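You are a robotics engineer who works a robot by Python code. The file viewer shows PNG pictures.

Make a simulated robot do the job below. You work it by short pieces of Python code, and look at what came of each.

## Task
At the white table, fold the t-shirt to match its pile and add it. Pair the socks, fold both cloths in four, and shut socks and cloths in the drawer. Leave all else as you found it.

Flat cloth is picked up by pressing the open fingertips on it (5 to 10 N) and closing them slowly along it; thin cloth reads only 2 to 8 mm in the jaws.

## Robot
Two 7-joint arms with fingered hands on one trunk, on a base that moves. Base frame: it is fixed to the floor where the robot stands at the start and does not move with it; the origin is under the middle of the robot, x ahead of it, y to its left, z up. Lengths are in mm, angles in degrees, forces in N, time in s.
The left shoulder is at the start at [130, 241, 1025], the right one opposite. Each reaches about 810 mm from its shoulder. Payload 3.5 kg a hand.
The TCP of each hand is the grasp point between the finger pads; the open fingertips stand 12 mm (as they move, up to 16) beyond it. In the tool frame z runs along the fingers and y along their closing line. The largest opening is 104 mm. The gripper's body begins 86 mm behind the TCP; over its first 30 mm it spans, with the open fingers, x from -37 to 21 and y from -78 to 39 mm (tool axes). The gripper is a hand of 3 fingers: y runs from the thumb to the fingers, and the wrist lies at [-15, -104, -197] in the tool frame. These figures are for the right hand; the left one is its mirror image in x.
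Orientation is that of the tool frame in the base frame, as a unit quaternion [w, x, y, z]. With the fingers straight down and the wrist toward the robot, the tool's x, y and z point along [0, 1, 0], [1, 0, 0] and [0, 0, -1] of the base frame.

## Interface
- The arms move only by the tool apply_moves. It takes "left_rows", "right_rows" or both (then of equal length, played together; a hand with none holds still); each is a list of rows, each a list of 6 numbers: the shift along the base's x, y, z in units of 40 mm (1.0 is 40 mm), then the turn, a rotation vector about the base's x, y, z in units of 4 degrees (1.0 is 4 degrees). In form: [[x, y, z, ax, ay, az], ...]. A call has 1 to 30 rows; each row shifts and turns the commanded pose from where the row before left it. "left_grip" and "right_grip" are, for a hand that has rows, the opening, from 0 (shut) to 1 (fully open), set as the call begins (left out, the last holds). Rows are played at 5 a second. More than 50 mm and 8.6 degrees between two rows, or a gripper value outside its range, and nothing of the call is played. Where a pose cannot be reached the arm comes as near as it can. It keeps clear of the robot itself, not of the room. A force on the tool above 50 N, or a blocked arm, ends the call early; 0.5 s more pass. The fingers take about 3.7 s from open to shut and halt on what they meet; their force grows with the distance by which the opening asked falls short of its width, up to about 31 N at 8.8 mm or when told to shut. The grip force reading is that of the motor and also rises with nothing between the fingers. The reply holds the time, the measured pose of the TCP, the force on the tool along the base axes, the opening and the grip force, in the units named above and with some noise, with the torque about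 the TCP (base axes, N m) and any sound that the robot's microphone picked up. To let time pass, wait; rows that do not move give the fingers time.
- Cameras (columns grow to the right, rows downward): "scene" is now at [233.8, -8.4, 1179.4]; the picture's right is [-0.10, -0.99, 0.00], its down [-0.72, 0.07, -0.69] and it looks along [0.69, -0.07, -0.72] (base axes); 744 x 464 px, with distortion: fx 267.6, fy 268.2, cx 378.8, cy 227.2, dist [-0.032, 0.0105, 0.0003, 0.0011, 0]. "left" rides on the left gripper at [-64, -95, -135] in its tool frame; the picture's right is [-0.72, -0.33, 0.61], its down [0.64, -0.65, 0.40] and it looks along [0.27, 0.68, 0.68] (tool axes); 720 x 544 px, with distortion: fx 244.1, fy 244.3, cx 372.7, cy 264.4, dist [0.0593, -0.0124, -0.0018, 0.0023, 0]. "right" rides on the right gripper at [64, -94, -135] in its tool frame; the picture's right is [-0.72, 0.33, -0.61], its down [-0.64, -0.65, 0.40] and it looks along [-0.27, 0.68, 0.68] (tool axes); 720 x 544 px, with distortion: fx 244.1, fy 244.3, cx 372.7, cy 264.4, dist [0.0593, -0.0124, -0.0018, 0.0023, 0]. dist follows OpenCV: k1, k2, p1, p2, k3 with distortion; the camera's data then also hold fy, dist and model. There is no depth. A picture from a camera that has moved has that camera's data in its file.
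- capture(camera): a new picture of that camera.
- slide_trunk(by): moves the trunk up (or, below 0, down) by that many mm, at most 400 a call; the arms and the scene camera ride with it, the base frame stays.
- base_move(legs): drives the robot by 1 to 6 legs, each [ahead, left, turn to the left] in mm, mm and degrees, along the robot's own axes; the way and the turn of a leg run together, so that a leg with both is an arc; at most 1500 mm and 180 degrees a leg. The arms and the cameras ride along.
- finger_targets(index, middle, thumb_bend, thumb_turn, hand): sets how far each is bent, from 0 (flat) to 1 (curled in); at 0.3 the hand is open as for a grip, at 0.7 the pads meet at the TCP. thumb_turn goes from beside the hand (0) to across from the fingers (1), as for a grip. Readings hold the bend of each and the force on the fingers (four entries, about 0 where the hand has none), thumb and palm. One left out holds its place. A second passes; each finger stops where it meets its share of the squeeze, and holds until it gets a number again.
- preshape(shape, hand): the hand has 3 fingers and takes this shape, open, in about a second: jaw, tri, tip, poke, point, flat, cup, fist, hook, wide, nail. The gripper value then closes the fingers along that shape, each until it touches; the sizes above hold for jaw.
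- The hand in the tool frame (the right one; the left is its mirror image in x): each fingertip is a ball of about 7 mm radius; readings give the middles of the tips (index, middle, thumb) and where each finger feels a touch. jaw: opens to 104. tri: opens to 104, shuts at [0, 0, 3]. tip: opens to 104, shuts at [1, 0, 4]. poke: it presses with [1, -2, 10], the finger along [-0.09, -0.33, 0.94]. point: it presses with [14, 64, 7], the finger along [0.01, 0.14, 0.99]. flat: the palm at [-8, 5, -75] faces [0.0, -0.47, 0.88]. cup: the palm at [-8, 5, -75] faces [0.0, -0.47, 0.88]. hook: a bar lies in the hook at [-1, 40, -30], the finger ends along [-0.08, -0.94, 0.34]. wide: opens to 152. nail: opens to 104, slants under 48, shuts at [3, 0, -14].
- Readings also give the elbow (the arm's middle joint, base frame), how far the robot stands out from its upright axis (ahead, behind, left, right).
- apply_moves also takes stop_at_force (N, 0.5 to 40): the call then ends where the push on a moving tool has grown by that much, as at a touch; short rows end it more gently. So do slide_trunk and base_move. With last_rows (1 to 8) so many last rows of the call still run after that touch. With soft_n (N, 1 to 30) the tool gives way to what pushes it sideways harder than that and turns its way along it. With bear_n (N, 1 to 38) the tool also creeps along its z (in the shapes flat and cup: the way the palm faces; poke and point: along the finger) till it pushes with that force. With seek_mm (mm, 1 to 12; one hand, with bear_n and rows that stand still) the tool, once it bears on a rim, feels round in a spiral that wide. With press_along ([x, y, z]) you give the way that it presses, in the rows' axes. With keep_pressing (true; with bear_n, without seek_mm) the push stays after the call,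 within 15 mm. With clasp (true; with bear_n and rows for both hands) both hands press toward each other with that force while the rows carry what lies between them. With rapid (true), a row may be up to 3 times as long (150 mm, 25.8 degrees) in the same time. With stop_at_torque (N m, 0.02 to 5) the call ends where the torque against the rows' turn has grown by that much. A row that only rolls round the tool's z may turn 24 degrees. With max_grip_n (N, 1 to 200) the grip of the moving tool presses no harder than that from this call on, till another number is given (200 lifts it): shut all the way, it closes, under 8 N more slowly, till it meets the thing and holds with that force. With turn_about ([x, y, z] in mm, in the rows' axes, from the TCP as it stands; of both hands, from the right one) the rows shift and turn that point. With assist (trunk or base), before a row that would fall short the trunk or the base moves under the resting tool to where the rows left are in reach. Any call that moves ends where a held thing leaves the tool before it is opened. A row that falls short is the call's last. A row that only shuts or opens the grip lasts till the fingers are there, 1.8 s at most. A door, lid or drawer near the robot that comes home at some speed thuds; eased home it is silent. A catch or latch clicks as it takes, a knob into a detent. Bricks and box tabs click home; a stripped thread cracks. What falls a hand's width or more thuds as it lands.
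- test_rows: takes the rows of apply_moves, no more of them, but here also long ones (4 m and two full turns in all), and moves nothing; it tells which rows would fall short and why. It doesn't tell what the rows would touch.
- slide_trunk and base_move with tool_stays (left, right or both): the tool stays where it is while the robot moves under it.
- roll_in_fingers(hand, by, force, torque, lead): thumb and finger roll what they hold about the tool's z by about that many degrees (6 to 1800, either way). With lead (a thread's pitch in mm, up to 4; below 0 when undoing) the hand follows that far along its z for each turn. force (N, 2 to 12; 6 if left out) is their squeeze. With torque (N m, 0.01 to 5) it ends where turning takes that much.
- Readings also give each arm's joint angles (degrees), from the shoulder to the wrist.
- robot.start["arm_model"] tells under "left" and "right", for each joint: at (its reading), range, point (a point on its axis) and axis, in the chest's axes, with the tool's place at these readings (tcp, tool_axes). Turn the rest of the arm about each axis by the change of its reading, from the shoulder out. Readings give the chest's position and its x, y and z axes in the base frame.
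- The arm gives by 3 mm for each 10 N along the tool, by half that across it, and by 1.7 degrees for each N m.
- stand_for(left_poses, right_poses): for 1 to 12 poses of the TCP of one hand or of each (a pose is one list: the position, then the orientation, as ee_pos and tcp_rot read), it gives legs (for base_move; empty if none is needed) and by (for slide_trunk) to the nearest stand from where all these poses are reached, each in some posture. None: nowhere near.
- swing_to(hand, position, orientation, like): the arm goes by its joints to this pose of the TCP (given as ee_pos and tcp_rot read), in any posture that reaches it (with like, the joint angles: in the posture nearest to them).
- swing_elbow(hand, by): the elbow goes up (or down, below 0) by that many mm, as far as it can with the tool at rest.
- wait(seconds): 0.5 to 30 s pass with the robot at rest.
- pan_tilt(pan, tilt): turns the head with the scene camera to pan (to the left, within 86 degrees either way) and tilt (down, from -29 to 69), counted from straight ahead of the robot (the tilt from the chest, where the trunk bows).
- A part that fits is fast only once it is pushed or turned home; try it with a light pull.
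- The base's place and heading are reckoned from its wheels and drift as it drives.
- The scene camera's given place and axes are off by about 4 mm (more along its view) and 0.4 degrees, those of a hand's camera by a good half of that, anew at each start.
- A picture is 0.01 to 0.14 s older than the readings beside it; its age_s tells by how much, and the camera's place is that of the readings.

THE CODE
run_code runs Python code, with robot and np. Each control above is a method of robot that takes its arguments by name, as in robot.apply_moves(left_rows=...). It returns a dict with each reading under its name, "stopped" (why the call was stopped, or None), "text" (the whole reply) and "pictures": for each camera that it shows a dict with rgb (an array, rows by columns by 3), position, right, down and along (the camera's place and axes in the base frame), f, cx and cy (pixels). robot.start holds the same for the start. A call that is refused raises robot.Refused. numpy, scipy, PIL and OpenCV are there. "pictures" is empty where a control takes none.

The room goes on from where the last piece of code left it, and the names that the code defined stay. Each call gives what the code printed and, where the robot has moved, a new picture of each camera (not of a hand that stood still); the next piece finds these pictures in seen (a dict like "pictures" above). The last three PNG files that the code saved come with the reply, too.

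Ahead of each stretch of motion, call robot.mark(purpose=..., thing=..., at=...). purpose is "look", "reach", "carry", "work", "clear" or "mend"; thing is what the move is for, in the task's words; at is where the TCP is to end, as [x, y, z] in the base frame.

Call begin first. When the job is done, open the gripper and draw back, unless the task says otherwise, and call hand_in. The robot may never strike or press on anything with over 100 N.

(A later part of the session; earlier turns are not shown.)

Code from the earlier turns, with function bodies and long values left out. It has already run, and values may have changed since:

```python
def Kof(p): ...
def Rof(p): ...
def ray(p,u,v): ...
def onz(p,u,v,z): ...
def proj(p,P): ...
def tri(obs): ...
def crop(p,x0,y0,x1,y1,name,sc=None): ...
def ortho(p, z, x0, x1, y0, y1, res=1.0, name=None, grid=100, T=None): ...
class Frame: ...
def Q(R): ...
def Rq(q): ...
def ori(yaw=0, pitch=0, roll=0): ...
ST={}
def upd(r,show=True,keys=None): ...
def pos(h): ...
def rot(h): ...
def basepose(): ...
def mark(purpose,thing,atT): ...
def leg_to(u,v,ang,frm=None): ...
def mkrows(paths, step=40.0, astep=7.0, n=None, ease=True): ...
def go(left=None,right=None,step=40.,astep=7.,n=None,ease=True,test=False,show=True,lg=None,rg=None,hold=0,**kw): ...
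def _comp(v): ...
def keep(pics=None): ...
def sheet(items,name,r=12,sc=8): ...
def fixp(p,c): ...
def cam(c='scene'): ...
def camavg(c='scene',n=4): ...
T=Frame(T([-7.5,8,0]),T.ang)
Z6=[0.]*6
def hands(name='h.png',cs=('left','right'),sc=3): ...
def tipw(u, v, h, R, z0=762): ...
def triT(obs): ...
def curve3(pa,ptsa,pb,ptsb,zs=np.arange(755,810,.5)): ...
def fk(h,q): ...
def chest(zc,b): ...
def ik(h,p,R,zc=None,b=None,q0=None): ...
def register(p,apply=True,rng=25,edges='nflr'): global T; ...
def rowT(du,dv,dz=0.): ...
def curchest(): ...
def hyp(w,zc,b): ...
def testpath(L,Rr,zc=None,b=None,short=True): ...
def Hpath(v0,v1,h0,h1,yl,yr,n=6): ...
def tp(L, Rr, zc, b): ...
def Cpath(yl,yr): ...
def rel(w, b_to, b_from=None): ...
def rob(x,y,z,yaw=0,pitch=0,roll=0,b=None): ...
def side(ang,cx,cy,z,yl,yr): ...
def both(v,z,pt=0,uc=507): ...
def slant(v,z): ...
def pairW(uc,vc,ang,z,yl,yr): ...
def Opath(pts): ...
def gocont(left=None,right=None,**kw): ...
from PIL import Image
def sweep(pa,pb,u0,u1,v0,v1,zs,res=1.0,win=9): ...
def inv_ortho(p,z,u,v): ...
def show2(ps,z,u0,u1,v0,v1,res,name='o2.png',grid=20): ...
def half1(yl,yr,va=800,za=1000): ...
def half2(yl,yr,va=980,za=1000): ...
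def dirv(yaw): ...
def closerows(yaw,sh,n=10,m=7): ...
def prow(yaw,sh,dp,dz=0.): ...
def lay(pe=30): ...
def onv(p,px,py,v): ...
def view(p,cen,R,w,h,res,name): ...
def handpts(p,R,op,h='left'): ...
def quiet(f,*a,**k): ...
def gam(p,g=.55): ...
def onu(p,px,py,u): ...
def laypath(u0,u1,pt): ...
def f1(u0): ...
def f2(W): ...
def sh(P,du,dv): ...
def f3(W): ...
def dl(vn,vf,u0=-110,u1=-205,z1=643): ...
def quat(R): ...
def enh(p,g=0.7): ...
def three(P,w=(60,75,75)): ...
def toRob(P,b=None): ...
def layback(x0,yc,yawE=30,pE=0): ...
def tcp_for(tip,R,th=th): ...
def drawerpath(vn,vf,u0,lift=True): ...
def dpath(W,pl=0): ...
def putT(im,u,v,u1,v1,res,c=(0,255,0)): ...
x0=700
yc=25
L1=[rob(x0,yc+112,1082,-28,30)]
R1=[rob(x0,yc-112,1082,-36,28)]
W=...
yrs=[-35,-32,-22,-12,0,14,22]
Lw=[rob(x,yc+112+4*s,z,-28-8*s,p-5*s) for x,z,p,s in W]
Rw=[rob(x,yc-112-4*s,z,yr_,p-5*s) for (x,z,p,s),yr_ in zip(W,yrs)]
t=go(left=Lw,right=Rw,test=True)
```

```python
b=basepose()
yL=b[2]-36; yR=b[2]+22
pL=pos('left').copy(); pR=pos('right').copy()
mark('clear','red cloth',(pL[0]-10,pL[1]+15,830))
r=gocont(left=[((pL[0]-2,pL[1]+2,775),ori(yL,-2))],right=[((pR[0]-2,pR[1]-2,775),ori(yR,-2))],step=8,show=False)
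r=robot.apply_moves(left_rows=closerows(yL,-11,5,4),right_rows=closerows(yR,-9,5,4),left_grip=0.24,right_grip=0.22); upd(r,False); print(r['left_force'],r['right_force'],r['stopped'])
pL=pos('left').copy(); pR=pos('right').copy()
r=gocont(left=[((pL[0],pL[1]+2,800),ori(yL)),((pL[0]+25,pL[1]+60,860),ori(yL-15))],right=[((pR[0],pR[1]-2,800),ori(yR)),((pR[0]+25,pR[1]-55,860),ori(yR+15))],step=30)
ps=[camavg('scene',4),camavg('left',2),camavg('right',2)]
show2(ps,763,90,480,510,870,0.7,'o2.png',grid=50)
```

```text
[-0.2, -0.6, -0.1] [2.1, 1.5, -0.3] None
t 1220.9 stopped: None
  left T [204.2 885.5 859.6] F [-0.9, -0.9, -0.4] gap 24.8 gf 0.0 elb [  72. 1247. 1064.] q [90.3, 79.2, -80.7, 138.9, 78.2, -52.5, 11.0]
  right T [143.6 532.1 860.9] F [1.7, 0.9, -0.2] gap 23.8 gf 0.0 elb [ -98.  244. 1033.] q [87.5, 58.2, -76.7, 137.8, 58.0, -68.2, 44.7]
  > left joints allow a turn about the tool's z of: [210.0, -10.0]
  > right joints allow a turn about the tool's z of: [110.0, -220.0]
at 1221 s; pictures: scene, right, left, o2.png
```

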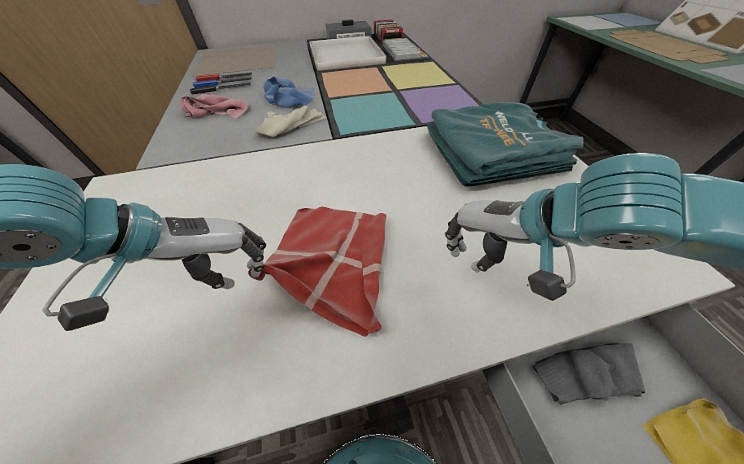

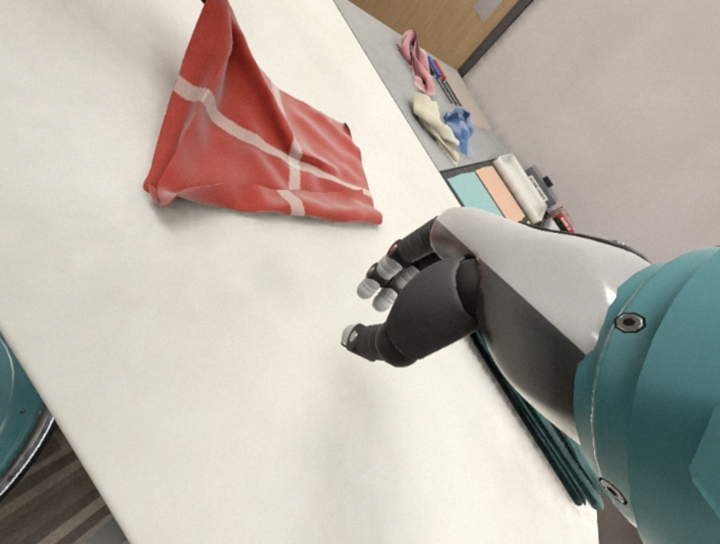

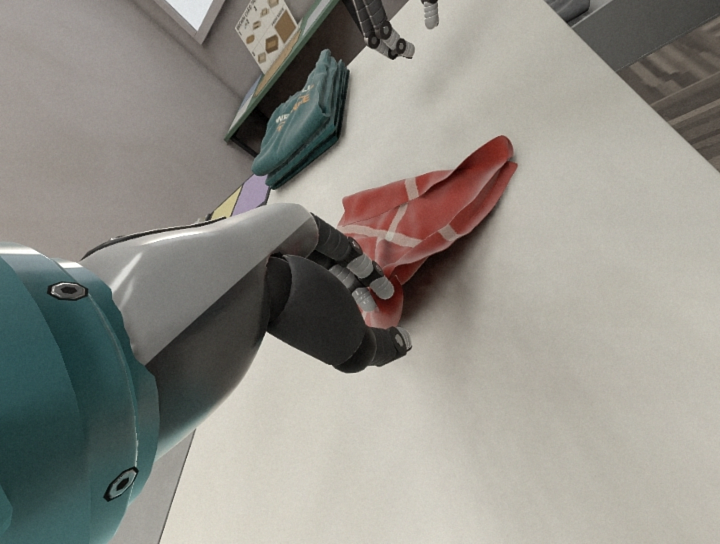

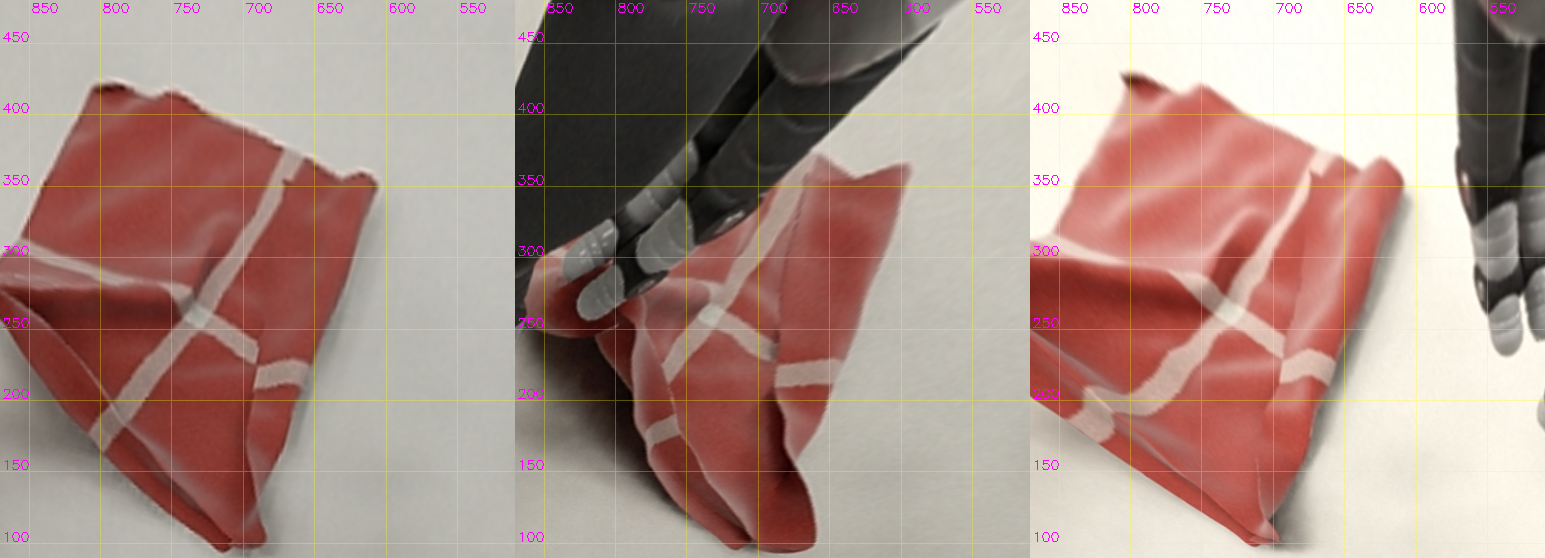

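```python
ps=[camavg('scene',6),camavg('left',4),camavg('right',4)]
crop(enh(ps[1],0.6),320,230,440,350,'l.png')
crop(enh(ps[0],0.7),230,190,400,345,'s.png')
crop(enh(ps[2],0.85),120,0,400,240,'r.png')
print({k:v for k,v in ST.items() if 'left' in k})
```

```text
{'left_ee_pos': [570.3, 409.2, 859.6], 'left_tcp_rot': [0.0, 0.935, 0.355, 0.002], 'left_force': [-0.9, -0.9, -0.4], 'left_torque': [0.18, -0.1, 0.08], 'left_finger_gap': 24.8, 'left_grasp_force': 0.0, 'left_shape': 'jaw', 'left_bend': [0.6, 0.6, 0.6, 1.0], 'left_finger forces': [0.0, 0.1, 0.0, 0.0, 0.0, 0.0], 'left_fingertips': [[-5.8, 19.2, 4.5], [11.3, 20.3, 4.0], [-0.4, -21.6, 3.4]], 'left_joint angles': [90.3, 79.2, -80.7, 138.9, 78.2, -52.5, 11.0], 'left_elbow': [337.0, 715.0, 1064.0], 'trunk travel left (down, up)': [-179.0, 575.0], "left joints allow a turn about the tool's z of": [210.0, -10.0], 'left_mean force': [-0.22, 0.29, 6.01], 'stopped in row 4 (left hand)': 'the held thing left the tool; the commanded pose is now the measured one', 'left hand out of reach, approached as far as the arm can': 'row 12 (row 12: joint 4 at its end (1 is at the shoulder); short by 6.0 mm and 0.0 degrees)', 'stopped in row 1 (left hand)': 'the held thing left the tool; the commanded pose is now the measured one', 'stopped in row 7 (left hand)': 'the held thing left the tool; the commanded pose is now the measured one', 'left_still pressing with': 5, 'left_touch': [None, None, [-3.1, -16.5, 13.0]], 'stopped in row 3 (left hand)': 'the held thing left the tool; the commanded pose is now the measured one'}
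at 1221 s; pictures: l.png, s.png, r.png
```

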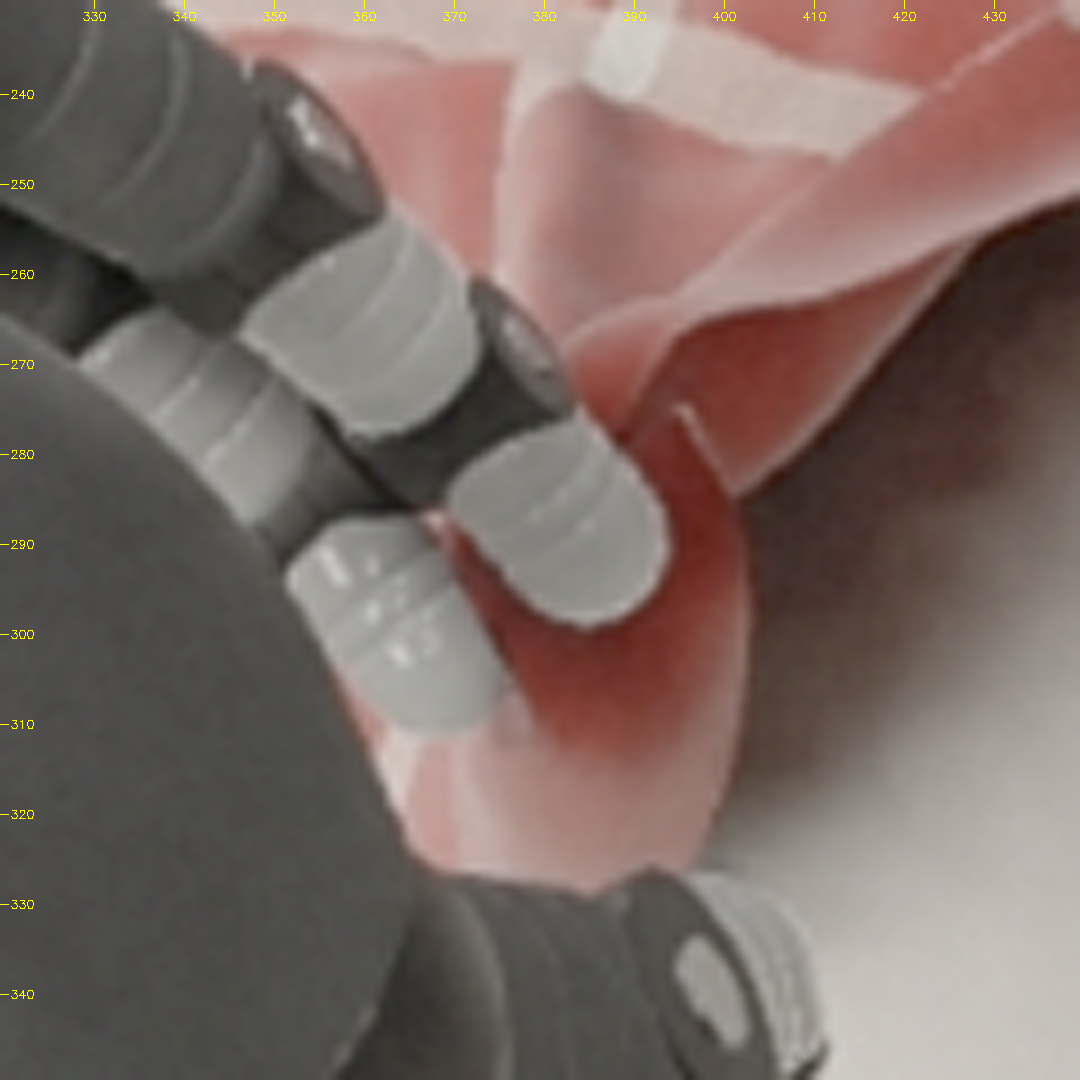

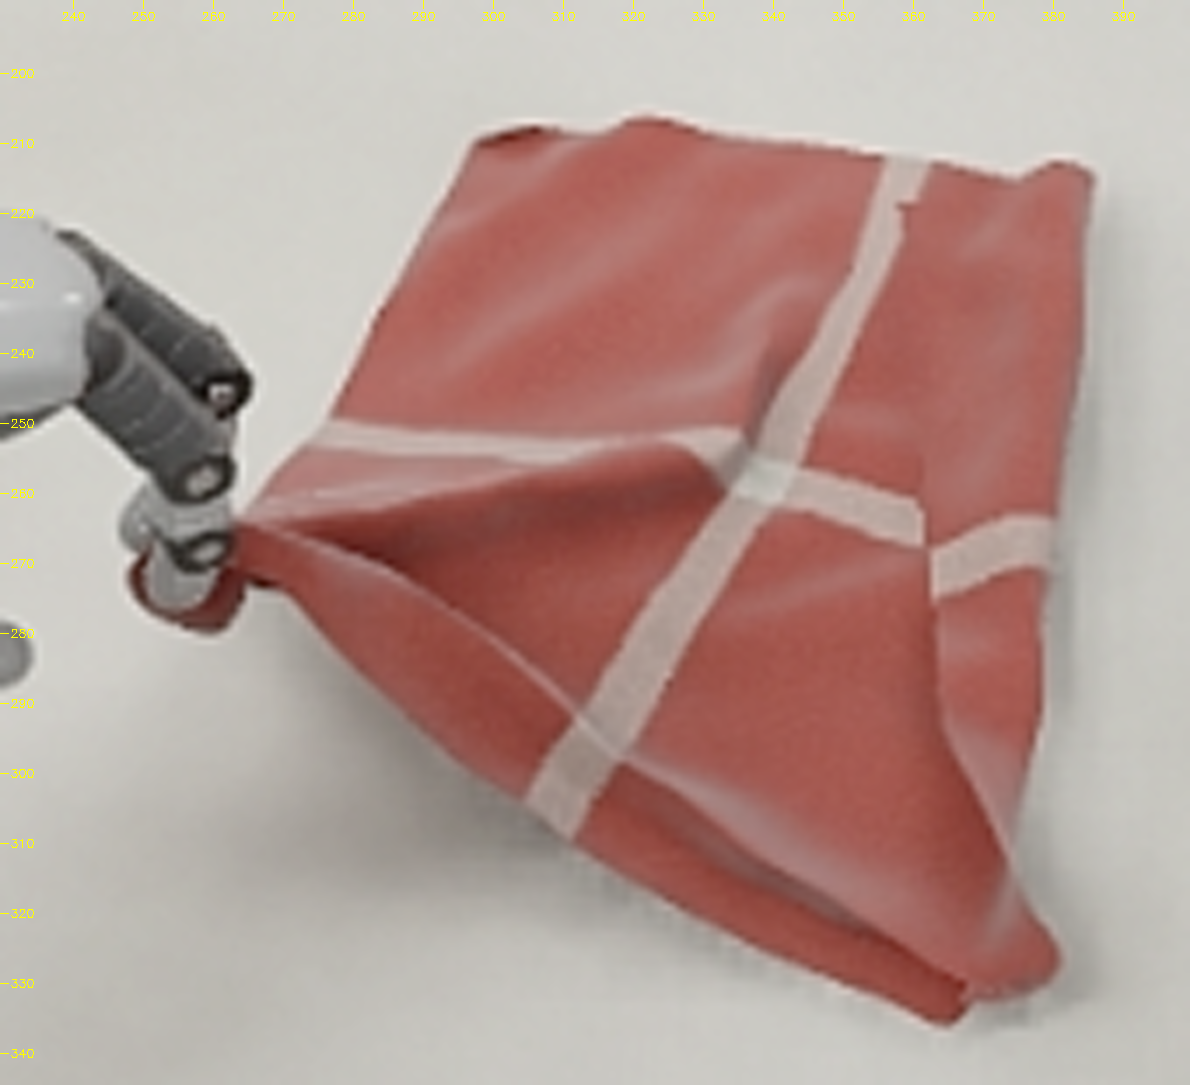

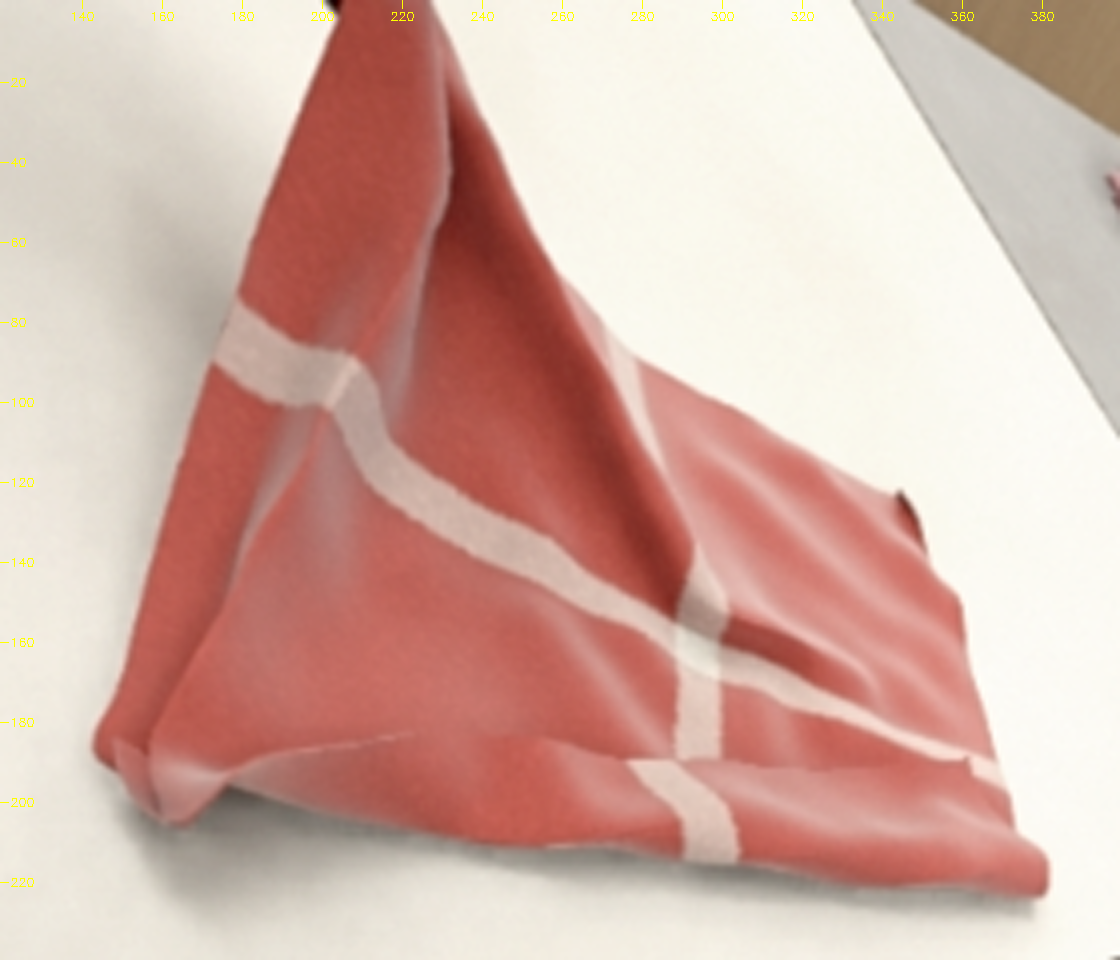

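```python
Lw=[((198,902,820),ori(-62)),((193,912,790),ori(-60)),((192,914,777),ori(-60))]
Rw=[((230,570,865),ori(45)),((315,630,830),ori(72)),((334,645,800),ori(78))]
t=go(left=Lw,right=Rw,test=True)
if 'every row is in reach' in t['text']:
    mark('mend','red cloth',(192,914,777))
    r=gocont(left=Lw,right=Rw,step=28,rg=0.24)
    ps=[camavg('scene',4),camavg('left',2),camavg('right',2)]
    show2(ps,764,50,460,560,980,0.75,'o2.png',grid=50)
```

```text
TEST 10 every row is in reach
left fingertips at the last pose, as now bent (base frame): [[560.0, 415.0, 773.0], [572.0, 427.0, 773.0], [535.0, 447.0, 774.0]]
right fingertips at the last pose, as now bent (base frame): [[757.0, 237.0, 795.0], [774.0, 238.0, 796.0], [767.0, 199.0, 796.0]]
t 1223.6 stopped: None
  left T [191.8 913.7 776.8] F [-1.1, -0.4, -0.7] gap 24.8 gf 0.1 elb [  49. 1259. 1052.] q [77.1, 83.2, -88.2, 138.4, 57.6, -40.5, 18.4]
  right T [333.9 645.  799.2] F [2.1, -1.6, -0.7] gap 25.2 gf 0.1 elb [  70.  427. 1002.] q [87.8, 9.2, -74.6, 55.6, 99.0, -67.4, -54.6]
  > left joints allow a turn about the tool's z of: [220.0, -10.0]
  > right joints allow a turn about the tool's z of: [160.0, -20.0]
at 1224 s; pictures: scene, right, left, o2.png
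```

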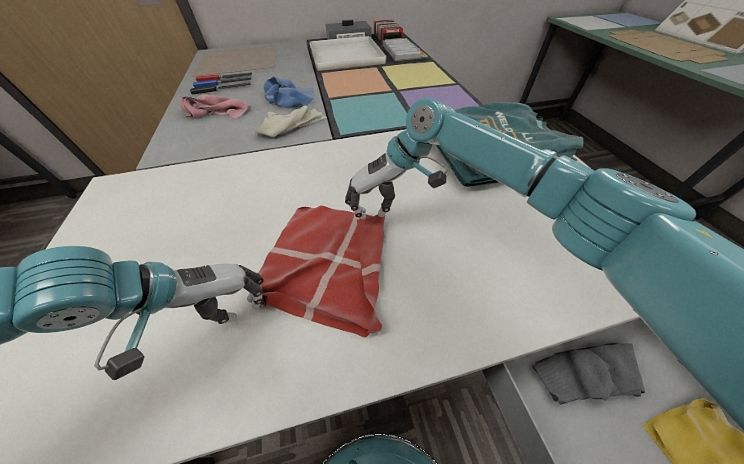

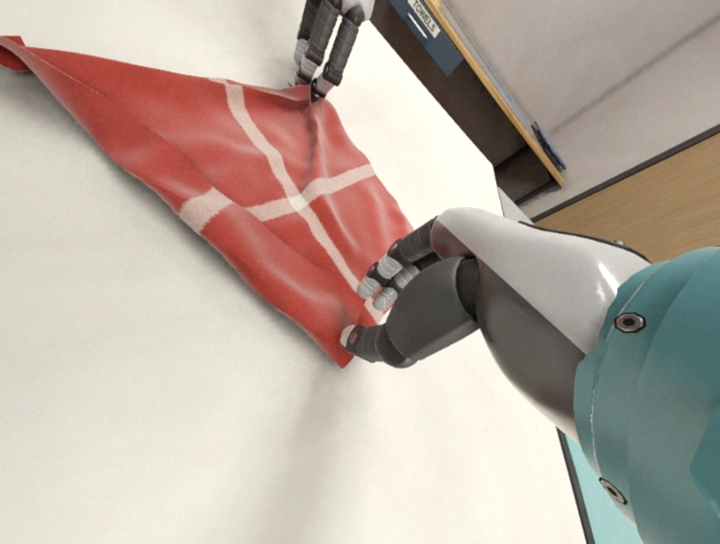

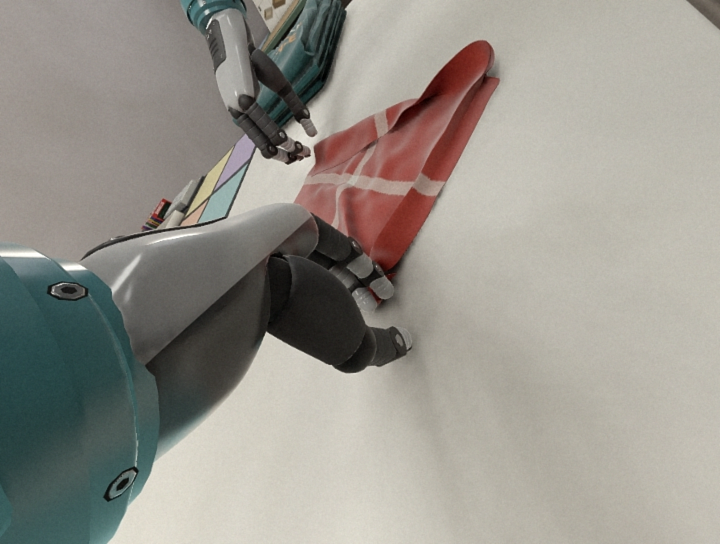

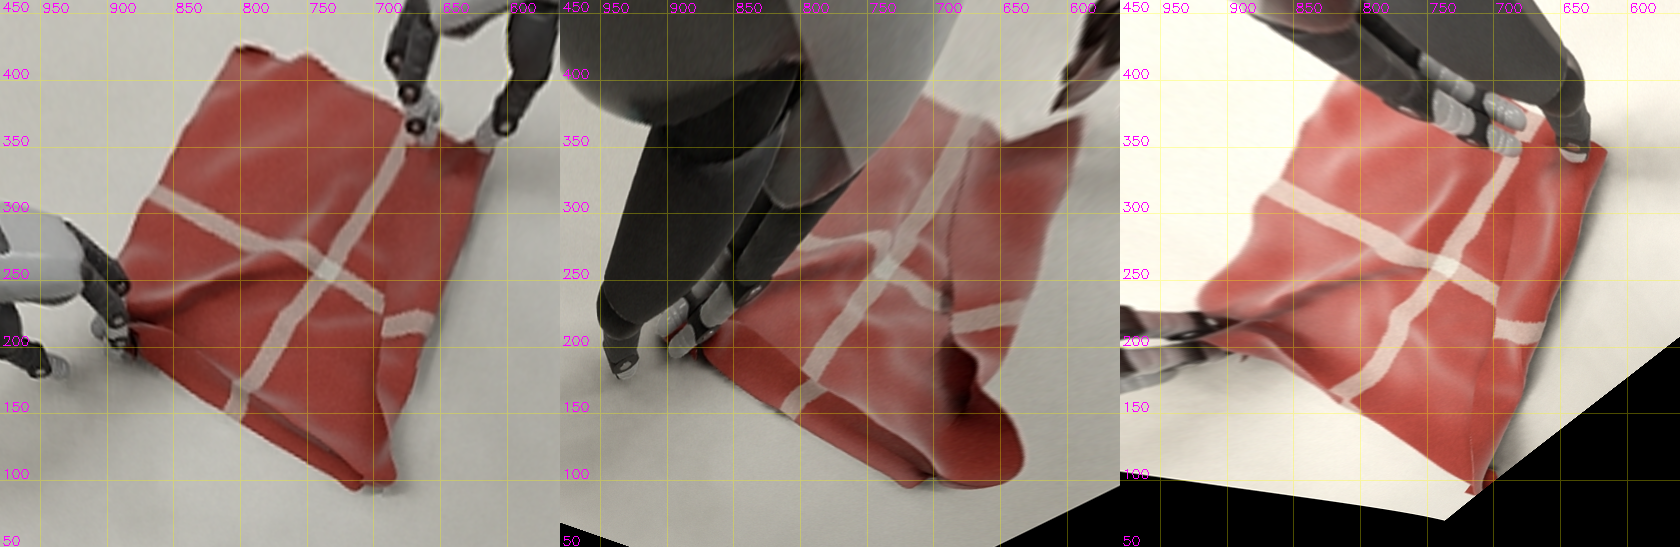

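```python
def tipsT(h): return [pos(h)+rot(h)@np.array(t_) for t_ in ST[h+'_fingertips']]
ims=[]
for p in (ps[0],ps[2]):
    im=ortho(p,767,270,400,590,720,0.2,T=T,grid=20)
    for w in tipsT('right'): putT(im,w[0],w[1],400,720,0.2)
    ims.append(im)
Image.fromarray(np.hstack(ims)).save('o.png')
crop(enh(ps[1],0.55),335,230,435,330,'l.png')
crop(enh(ps[2],0.8),270,55,360,145,'r.png')
```

```text
at 1224 s; pictures: o.png, l.png, r.png
```

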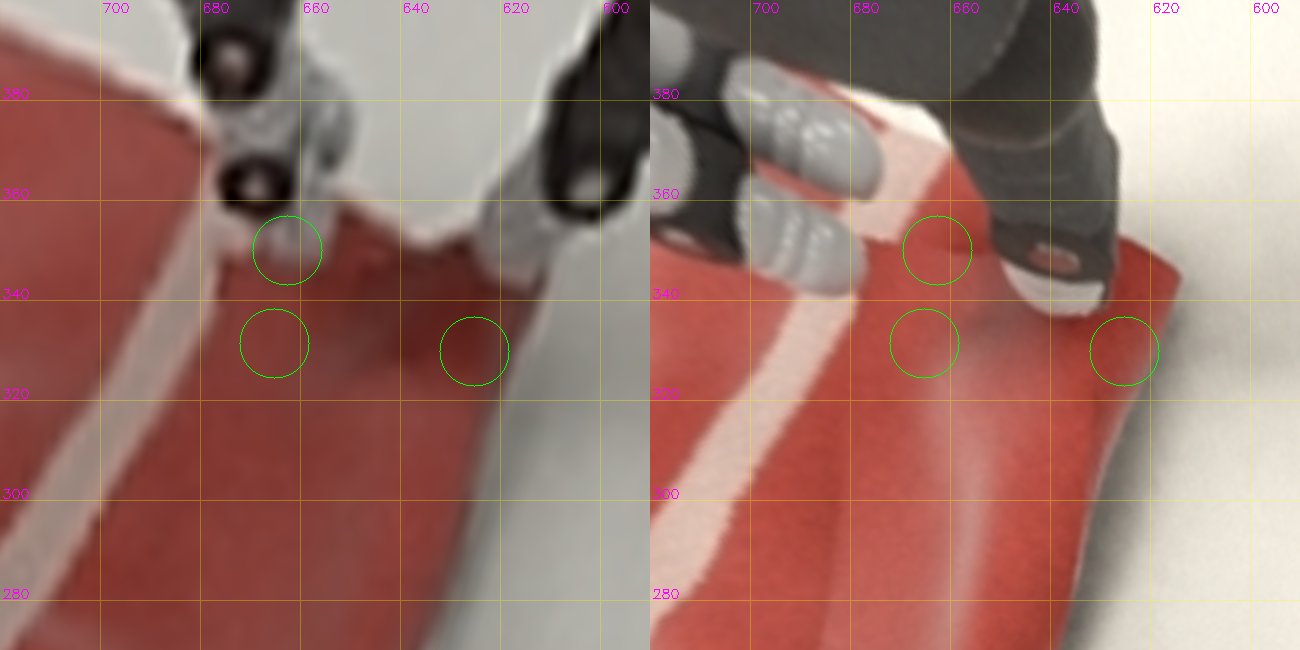

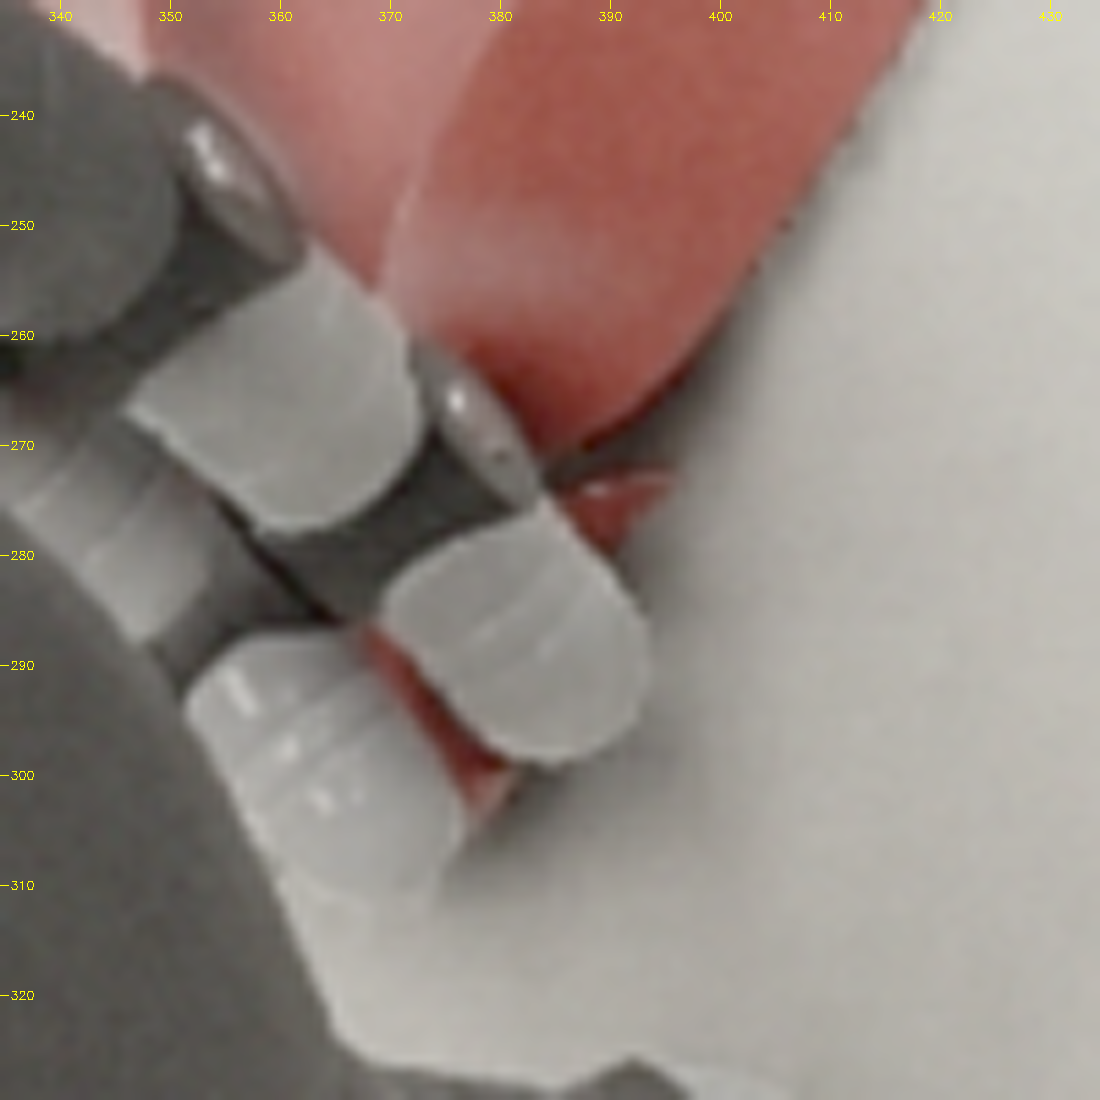

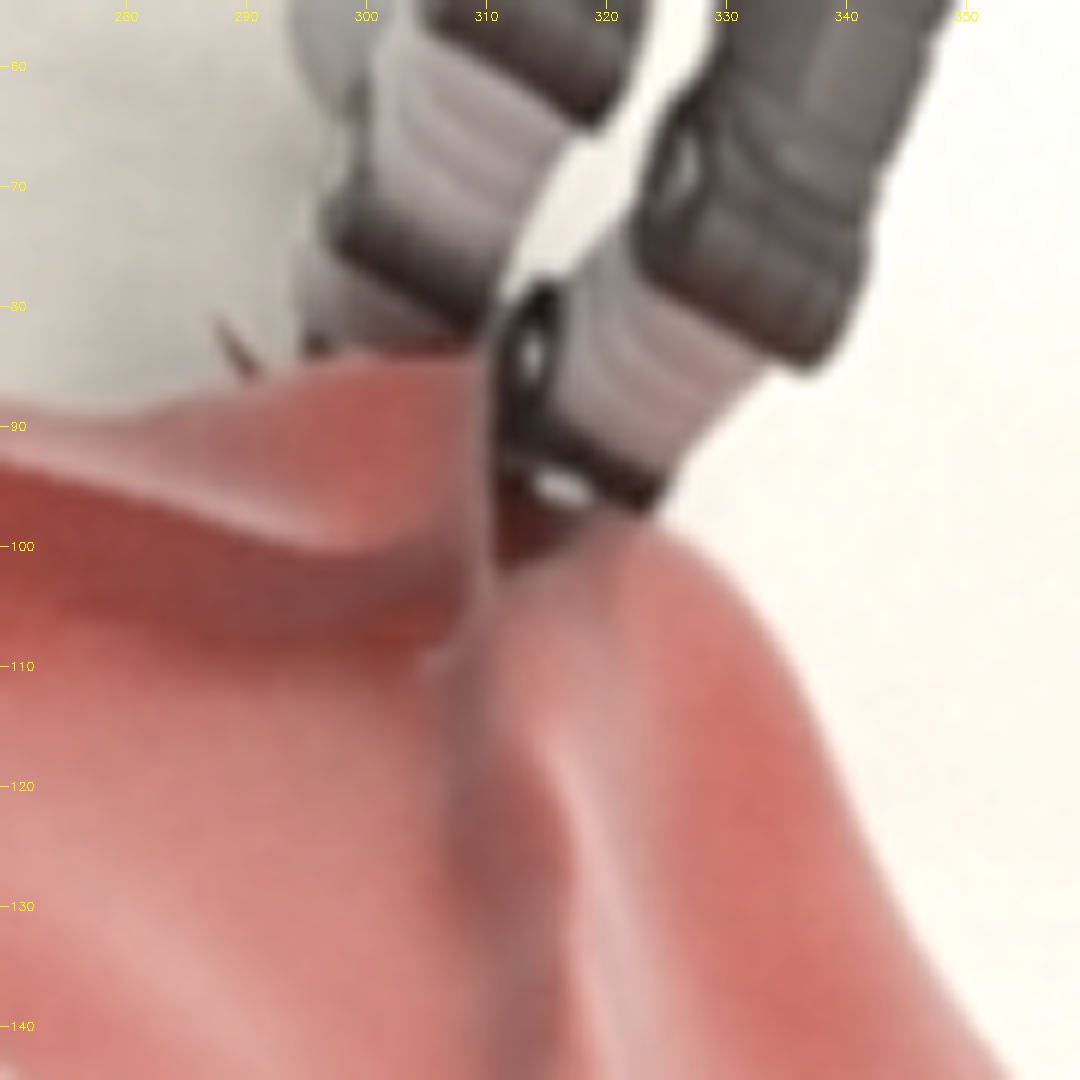

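```python
mark('reach','red cloth',(328,652,774))
r=go(right=[((328,652,779),ori(80))],step=15,show=False)
r=robot.apply_moves(right_rows=[Z6]*4,bear_n=5.5); upd(r,False); print(pos('right'),r['right_force'],r['stopped'])
mark('work','red cloth',(327,640,800))
r=robot.apply_moves(right_rows=closerows(80,-7,9,6),right_grip=0,bear_n=5.5,max_grip_n=20); upd(r,False); print(ST['right_fingertips'],pos('right'))
p_=pos('right').copy()
r=gocont(right=[((p_[0],p_[1]-3,790),ori(80)),((p_[0]-2,p_[1]-16,806),ori(78))],step=12)
print(ST['right_fingertips'])
ps=[camavg('scene',3),camavg('left',2),camavg('right',2)]
three(np.array([320,640,785]),(70,90,130))
```

```text
[328.49078693 652.53433565 772.8       ] [2.0, -2.2, 6.5] None
[[5.9, 4.2, 3.8], [-9.9, 4.8, 4.7], [-0.2, -8.3, 3.5]] [327.23175574 644.75842152 773.5       ]
t 1229.2 stopped: None
  left T [191.7 914.1 777. ] F [-0.4, -0.4, -0.6] gap 24.8 gf 0.0 elb [  48. 1259. 1052.] q [77.1, 83.3, -88.1, 138.4, 57.7, -40.5, 18.3]
  right T [324.4 629.2 802.7] F [2.5, -1.2, -0.8] gap 0.0 gf 19.8 elb [  64.  411. 1000.] q [87.1, 12.5, -73.3, 59.8, 97.9, -69.1, -53.6]
  > right joints allow a turn about the tool's z of: [170.0, -20.0]
[[6.0, 3.0, 4.7], [-10.5, 4.5, 3.7], [-0.7, -9.1, 3.8]]
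at 1230 s; pictures: scene, right, l.png, r.png, s.png
```

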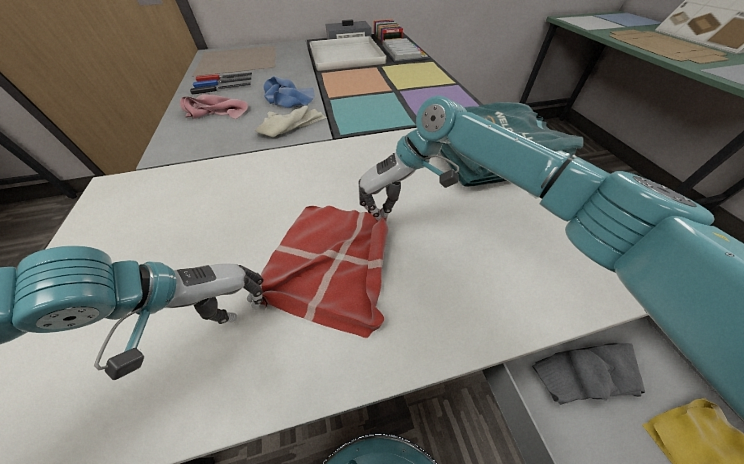

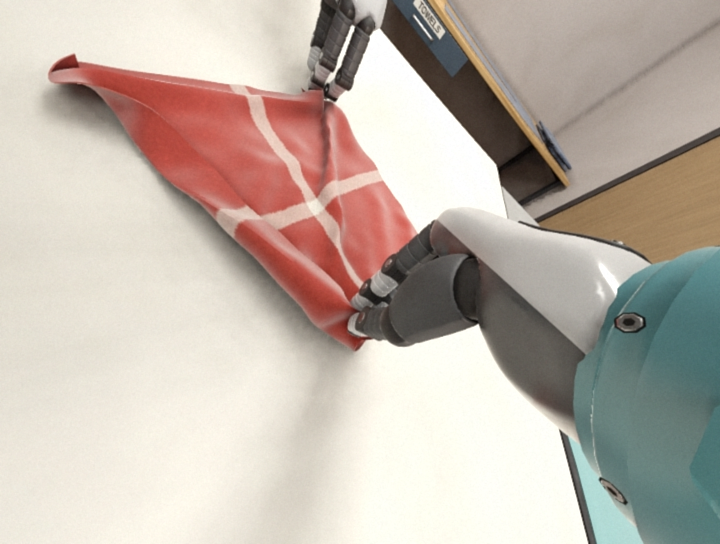

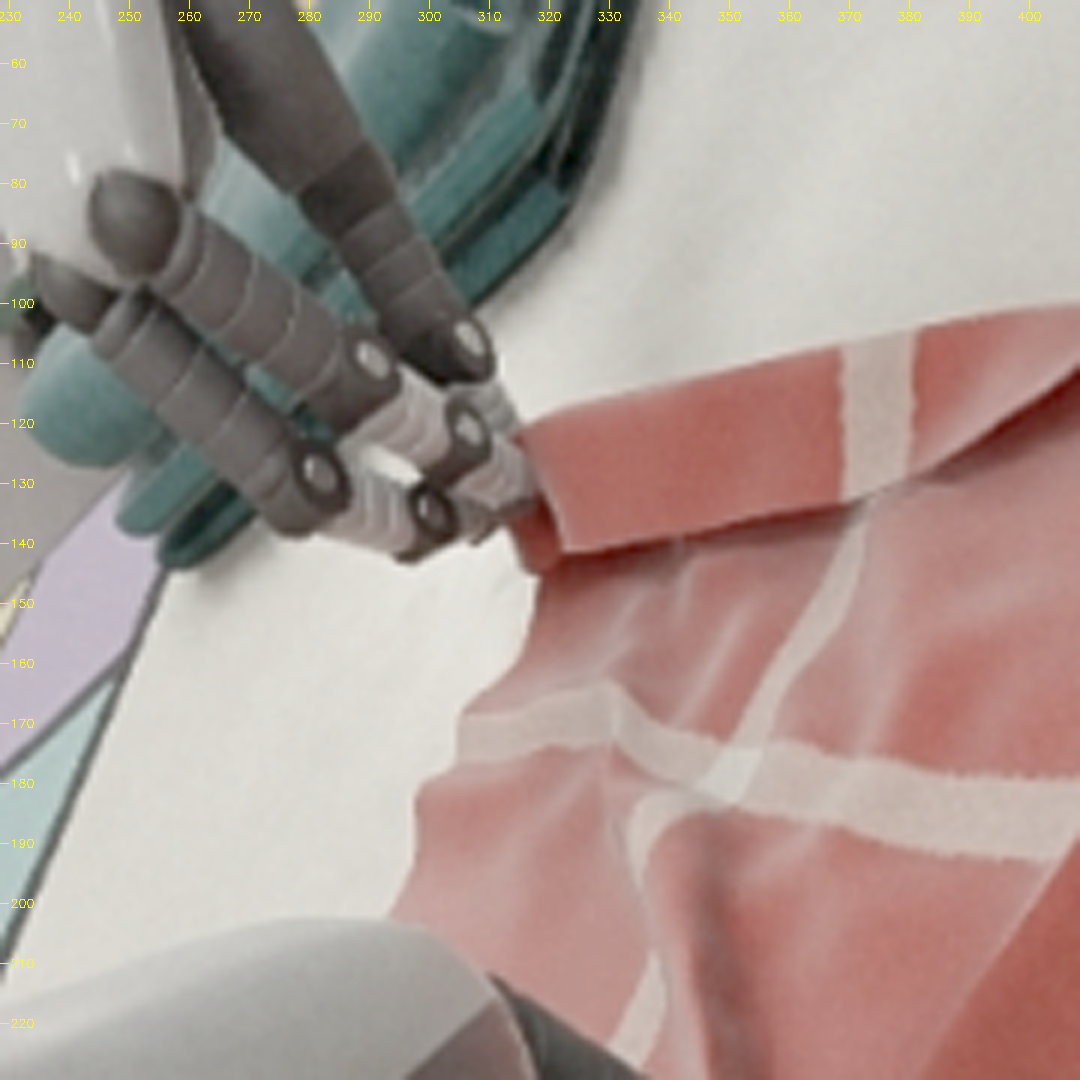

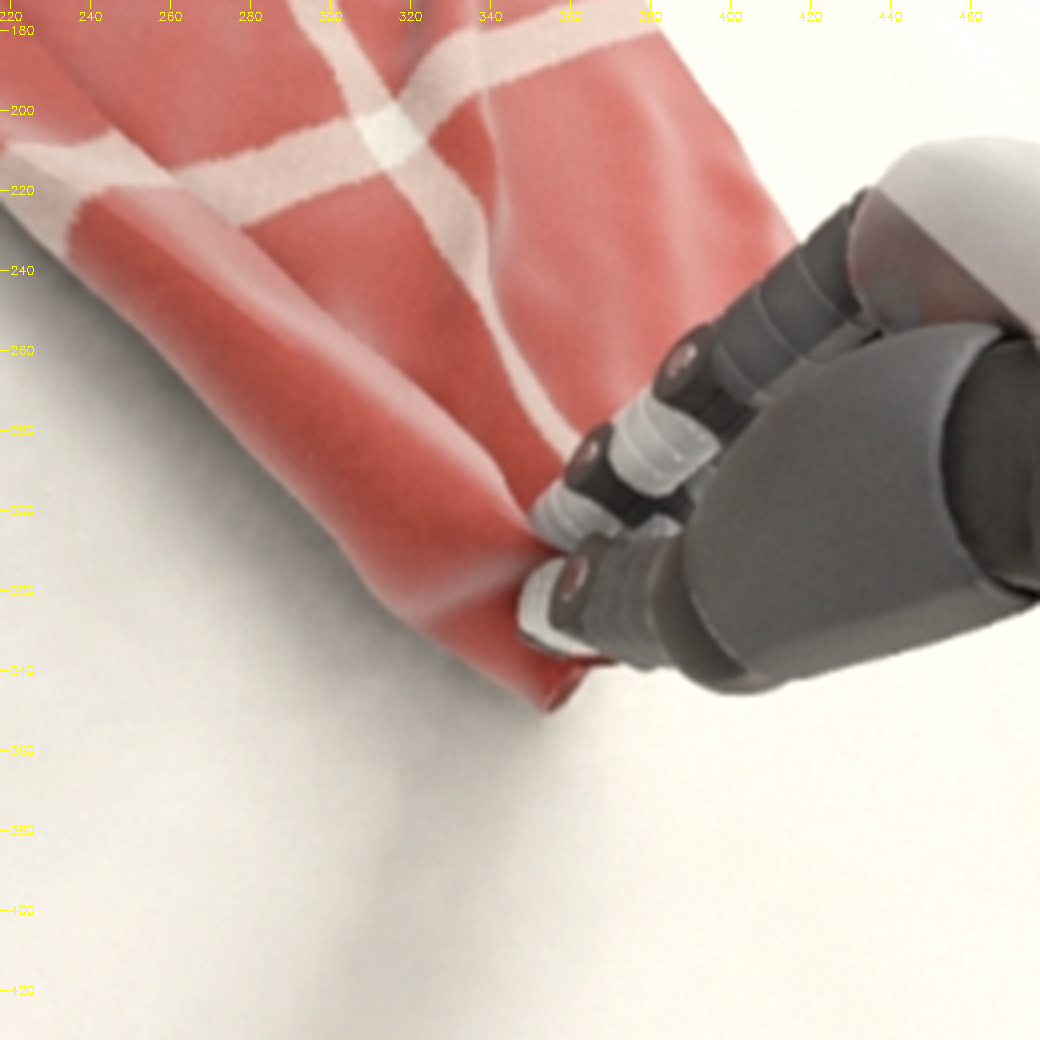

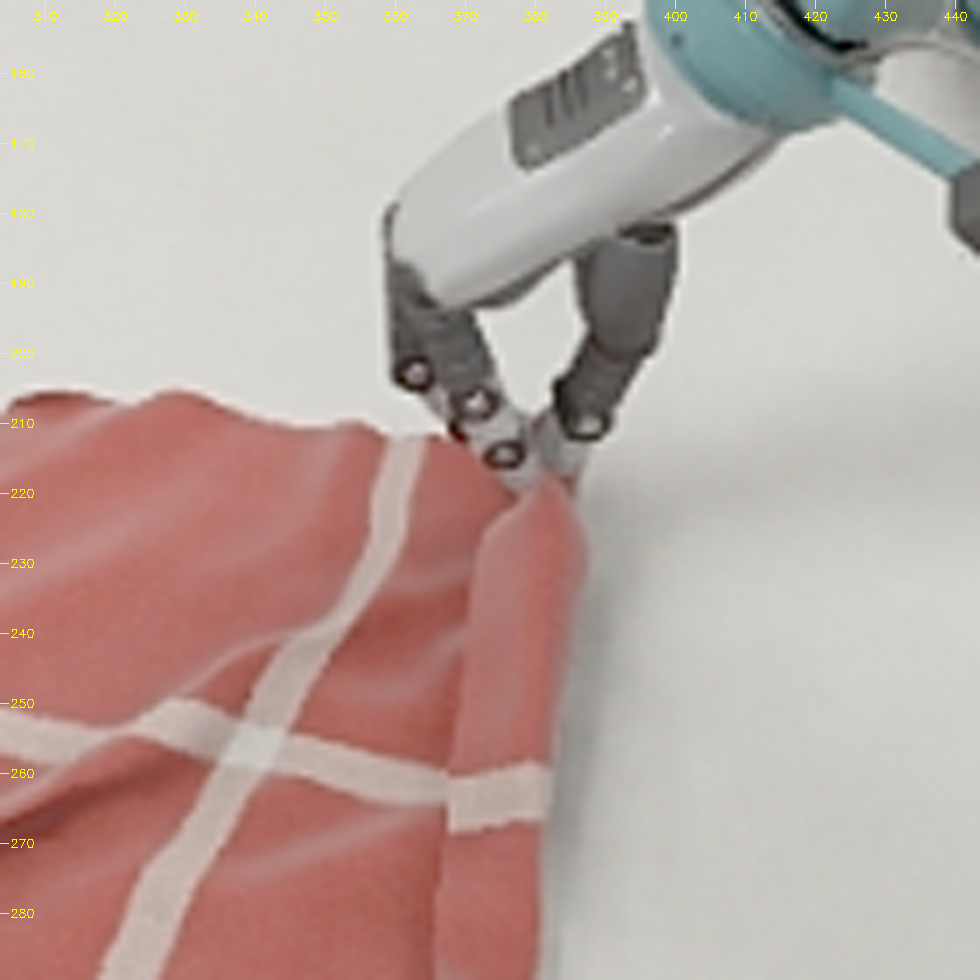

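```python
for pe in (-42,-32,-22):
    Rw=[((326,612,820),ori(74,pe*.4)),((332,587,810),ori(70,pe*.8)),((337,568,786),ori(68,pe))]
    t=go(right=Rw,test=True)
    if 'every row is in reach' in t['text']:
        mark('work','red cloth',Rw[-1][0])
        r=gocont(right=Rw,step=16,astep=6)
        print(ST['right_fingertips'])
        ps=[camavg('scene',3),camavg('left',2),camavg('right',2)]
        three(np.array([280,640,775]),(90,110,190))
        break
```

```text
TEST 8 right hand would fall short: row 8 (row 8: the arm is stretched; short by 10.0 mm and 2.0 degrees; the last pose is in reach with the trunk moved by -150.0 mm; with assist the robot looks for a place from which the rows are in reach)
right fingertips at the last pose, as now bent (base frame): [[785.0, 146.0, 781.0], [801.0, 145.0, 780.0], [791.0, 136.0, 789.0]]
TEST 6 every row is in reach
right fingertips at the last pose, as now bent (base frame): [[785.0, 146.0, 781.0], [801.0, 146.0, 780.0], [791.0, 136.0, 787.0]]
t 1231.7 stopped: None
  left T [191.6 914.1 777. ] F [-0.5, -0.4, -1.0] gap 24.8 gf 0.0 elb [  48. 1259. 1052.] q [77.1, 83.3, -88.1, 138.4, 57.7, -40.5, 18.4]
  right T [336.5 567.3 786.2] F [3.7, -1.2, -0.8] gap 0.0 gf 19.9 elb [  92.  491. 1036.] q [95.3, -3.3, -86.1, 35.3, 84.7, -81.8, -44.2]
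  > right joints allow a turn about the tool's z of: [120.0, 0.0]
[[6.0, 3.0, 4.7], [-9.9, 4.5, 3.6], [-1.8, -7.5, 4.4]]
at 1232 s; pictures: scene, right, l.png, r.png, s.png
```

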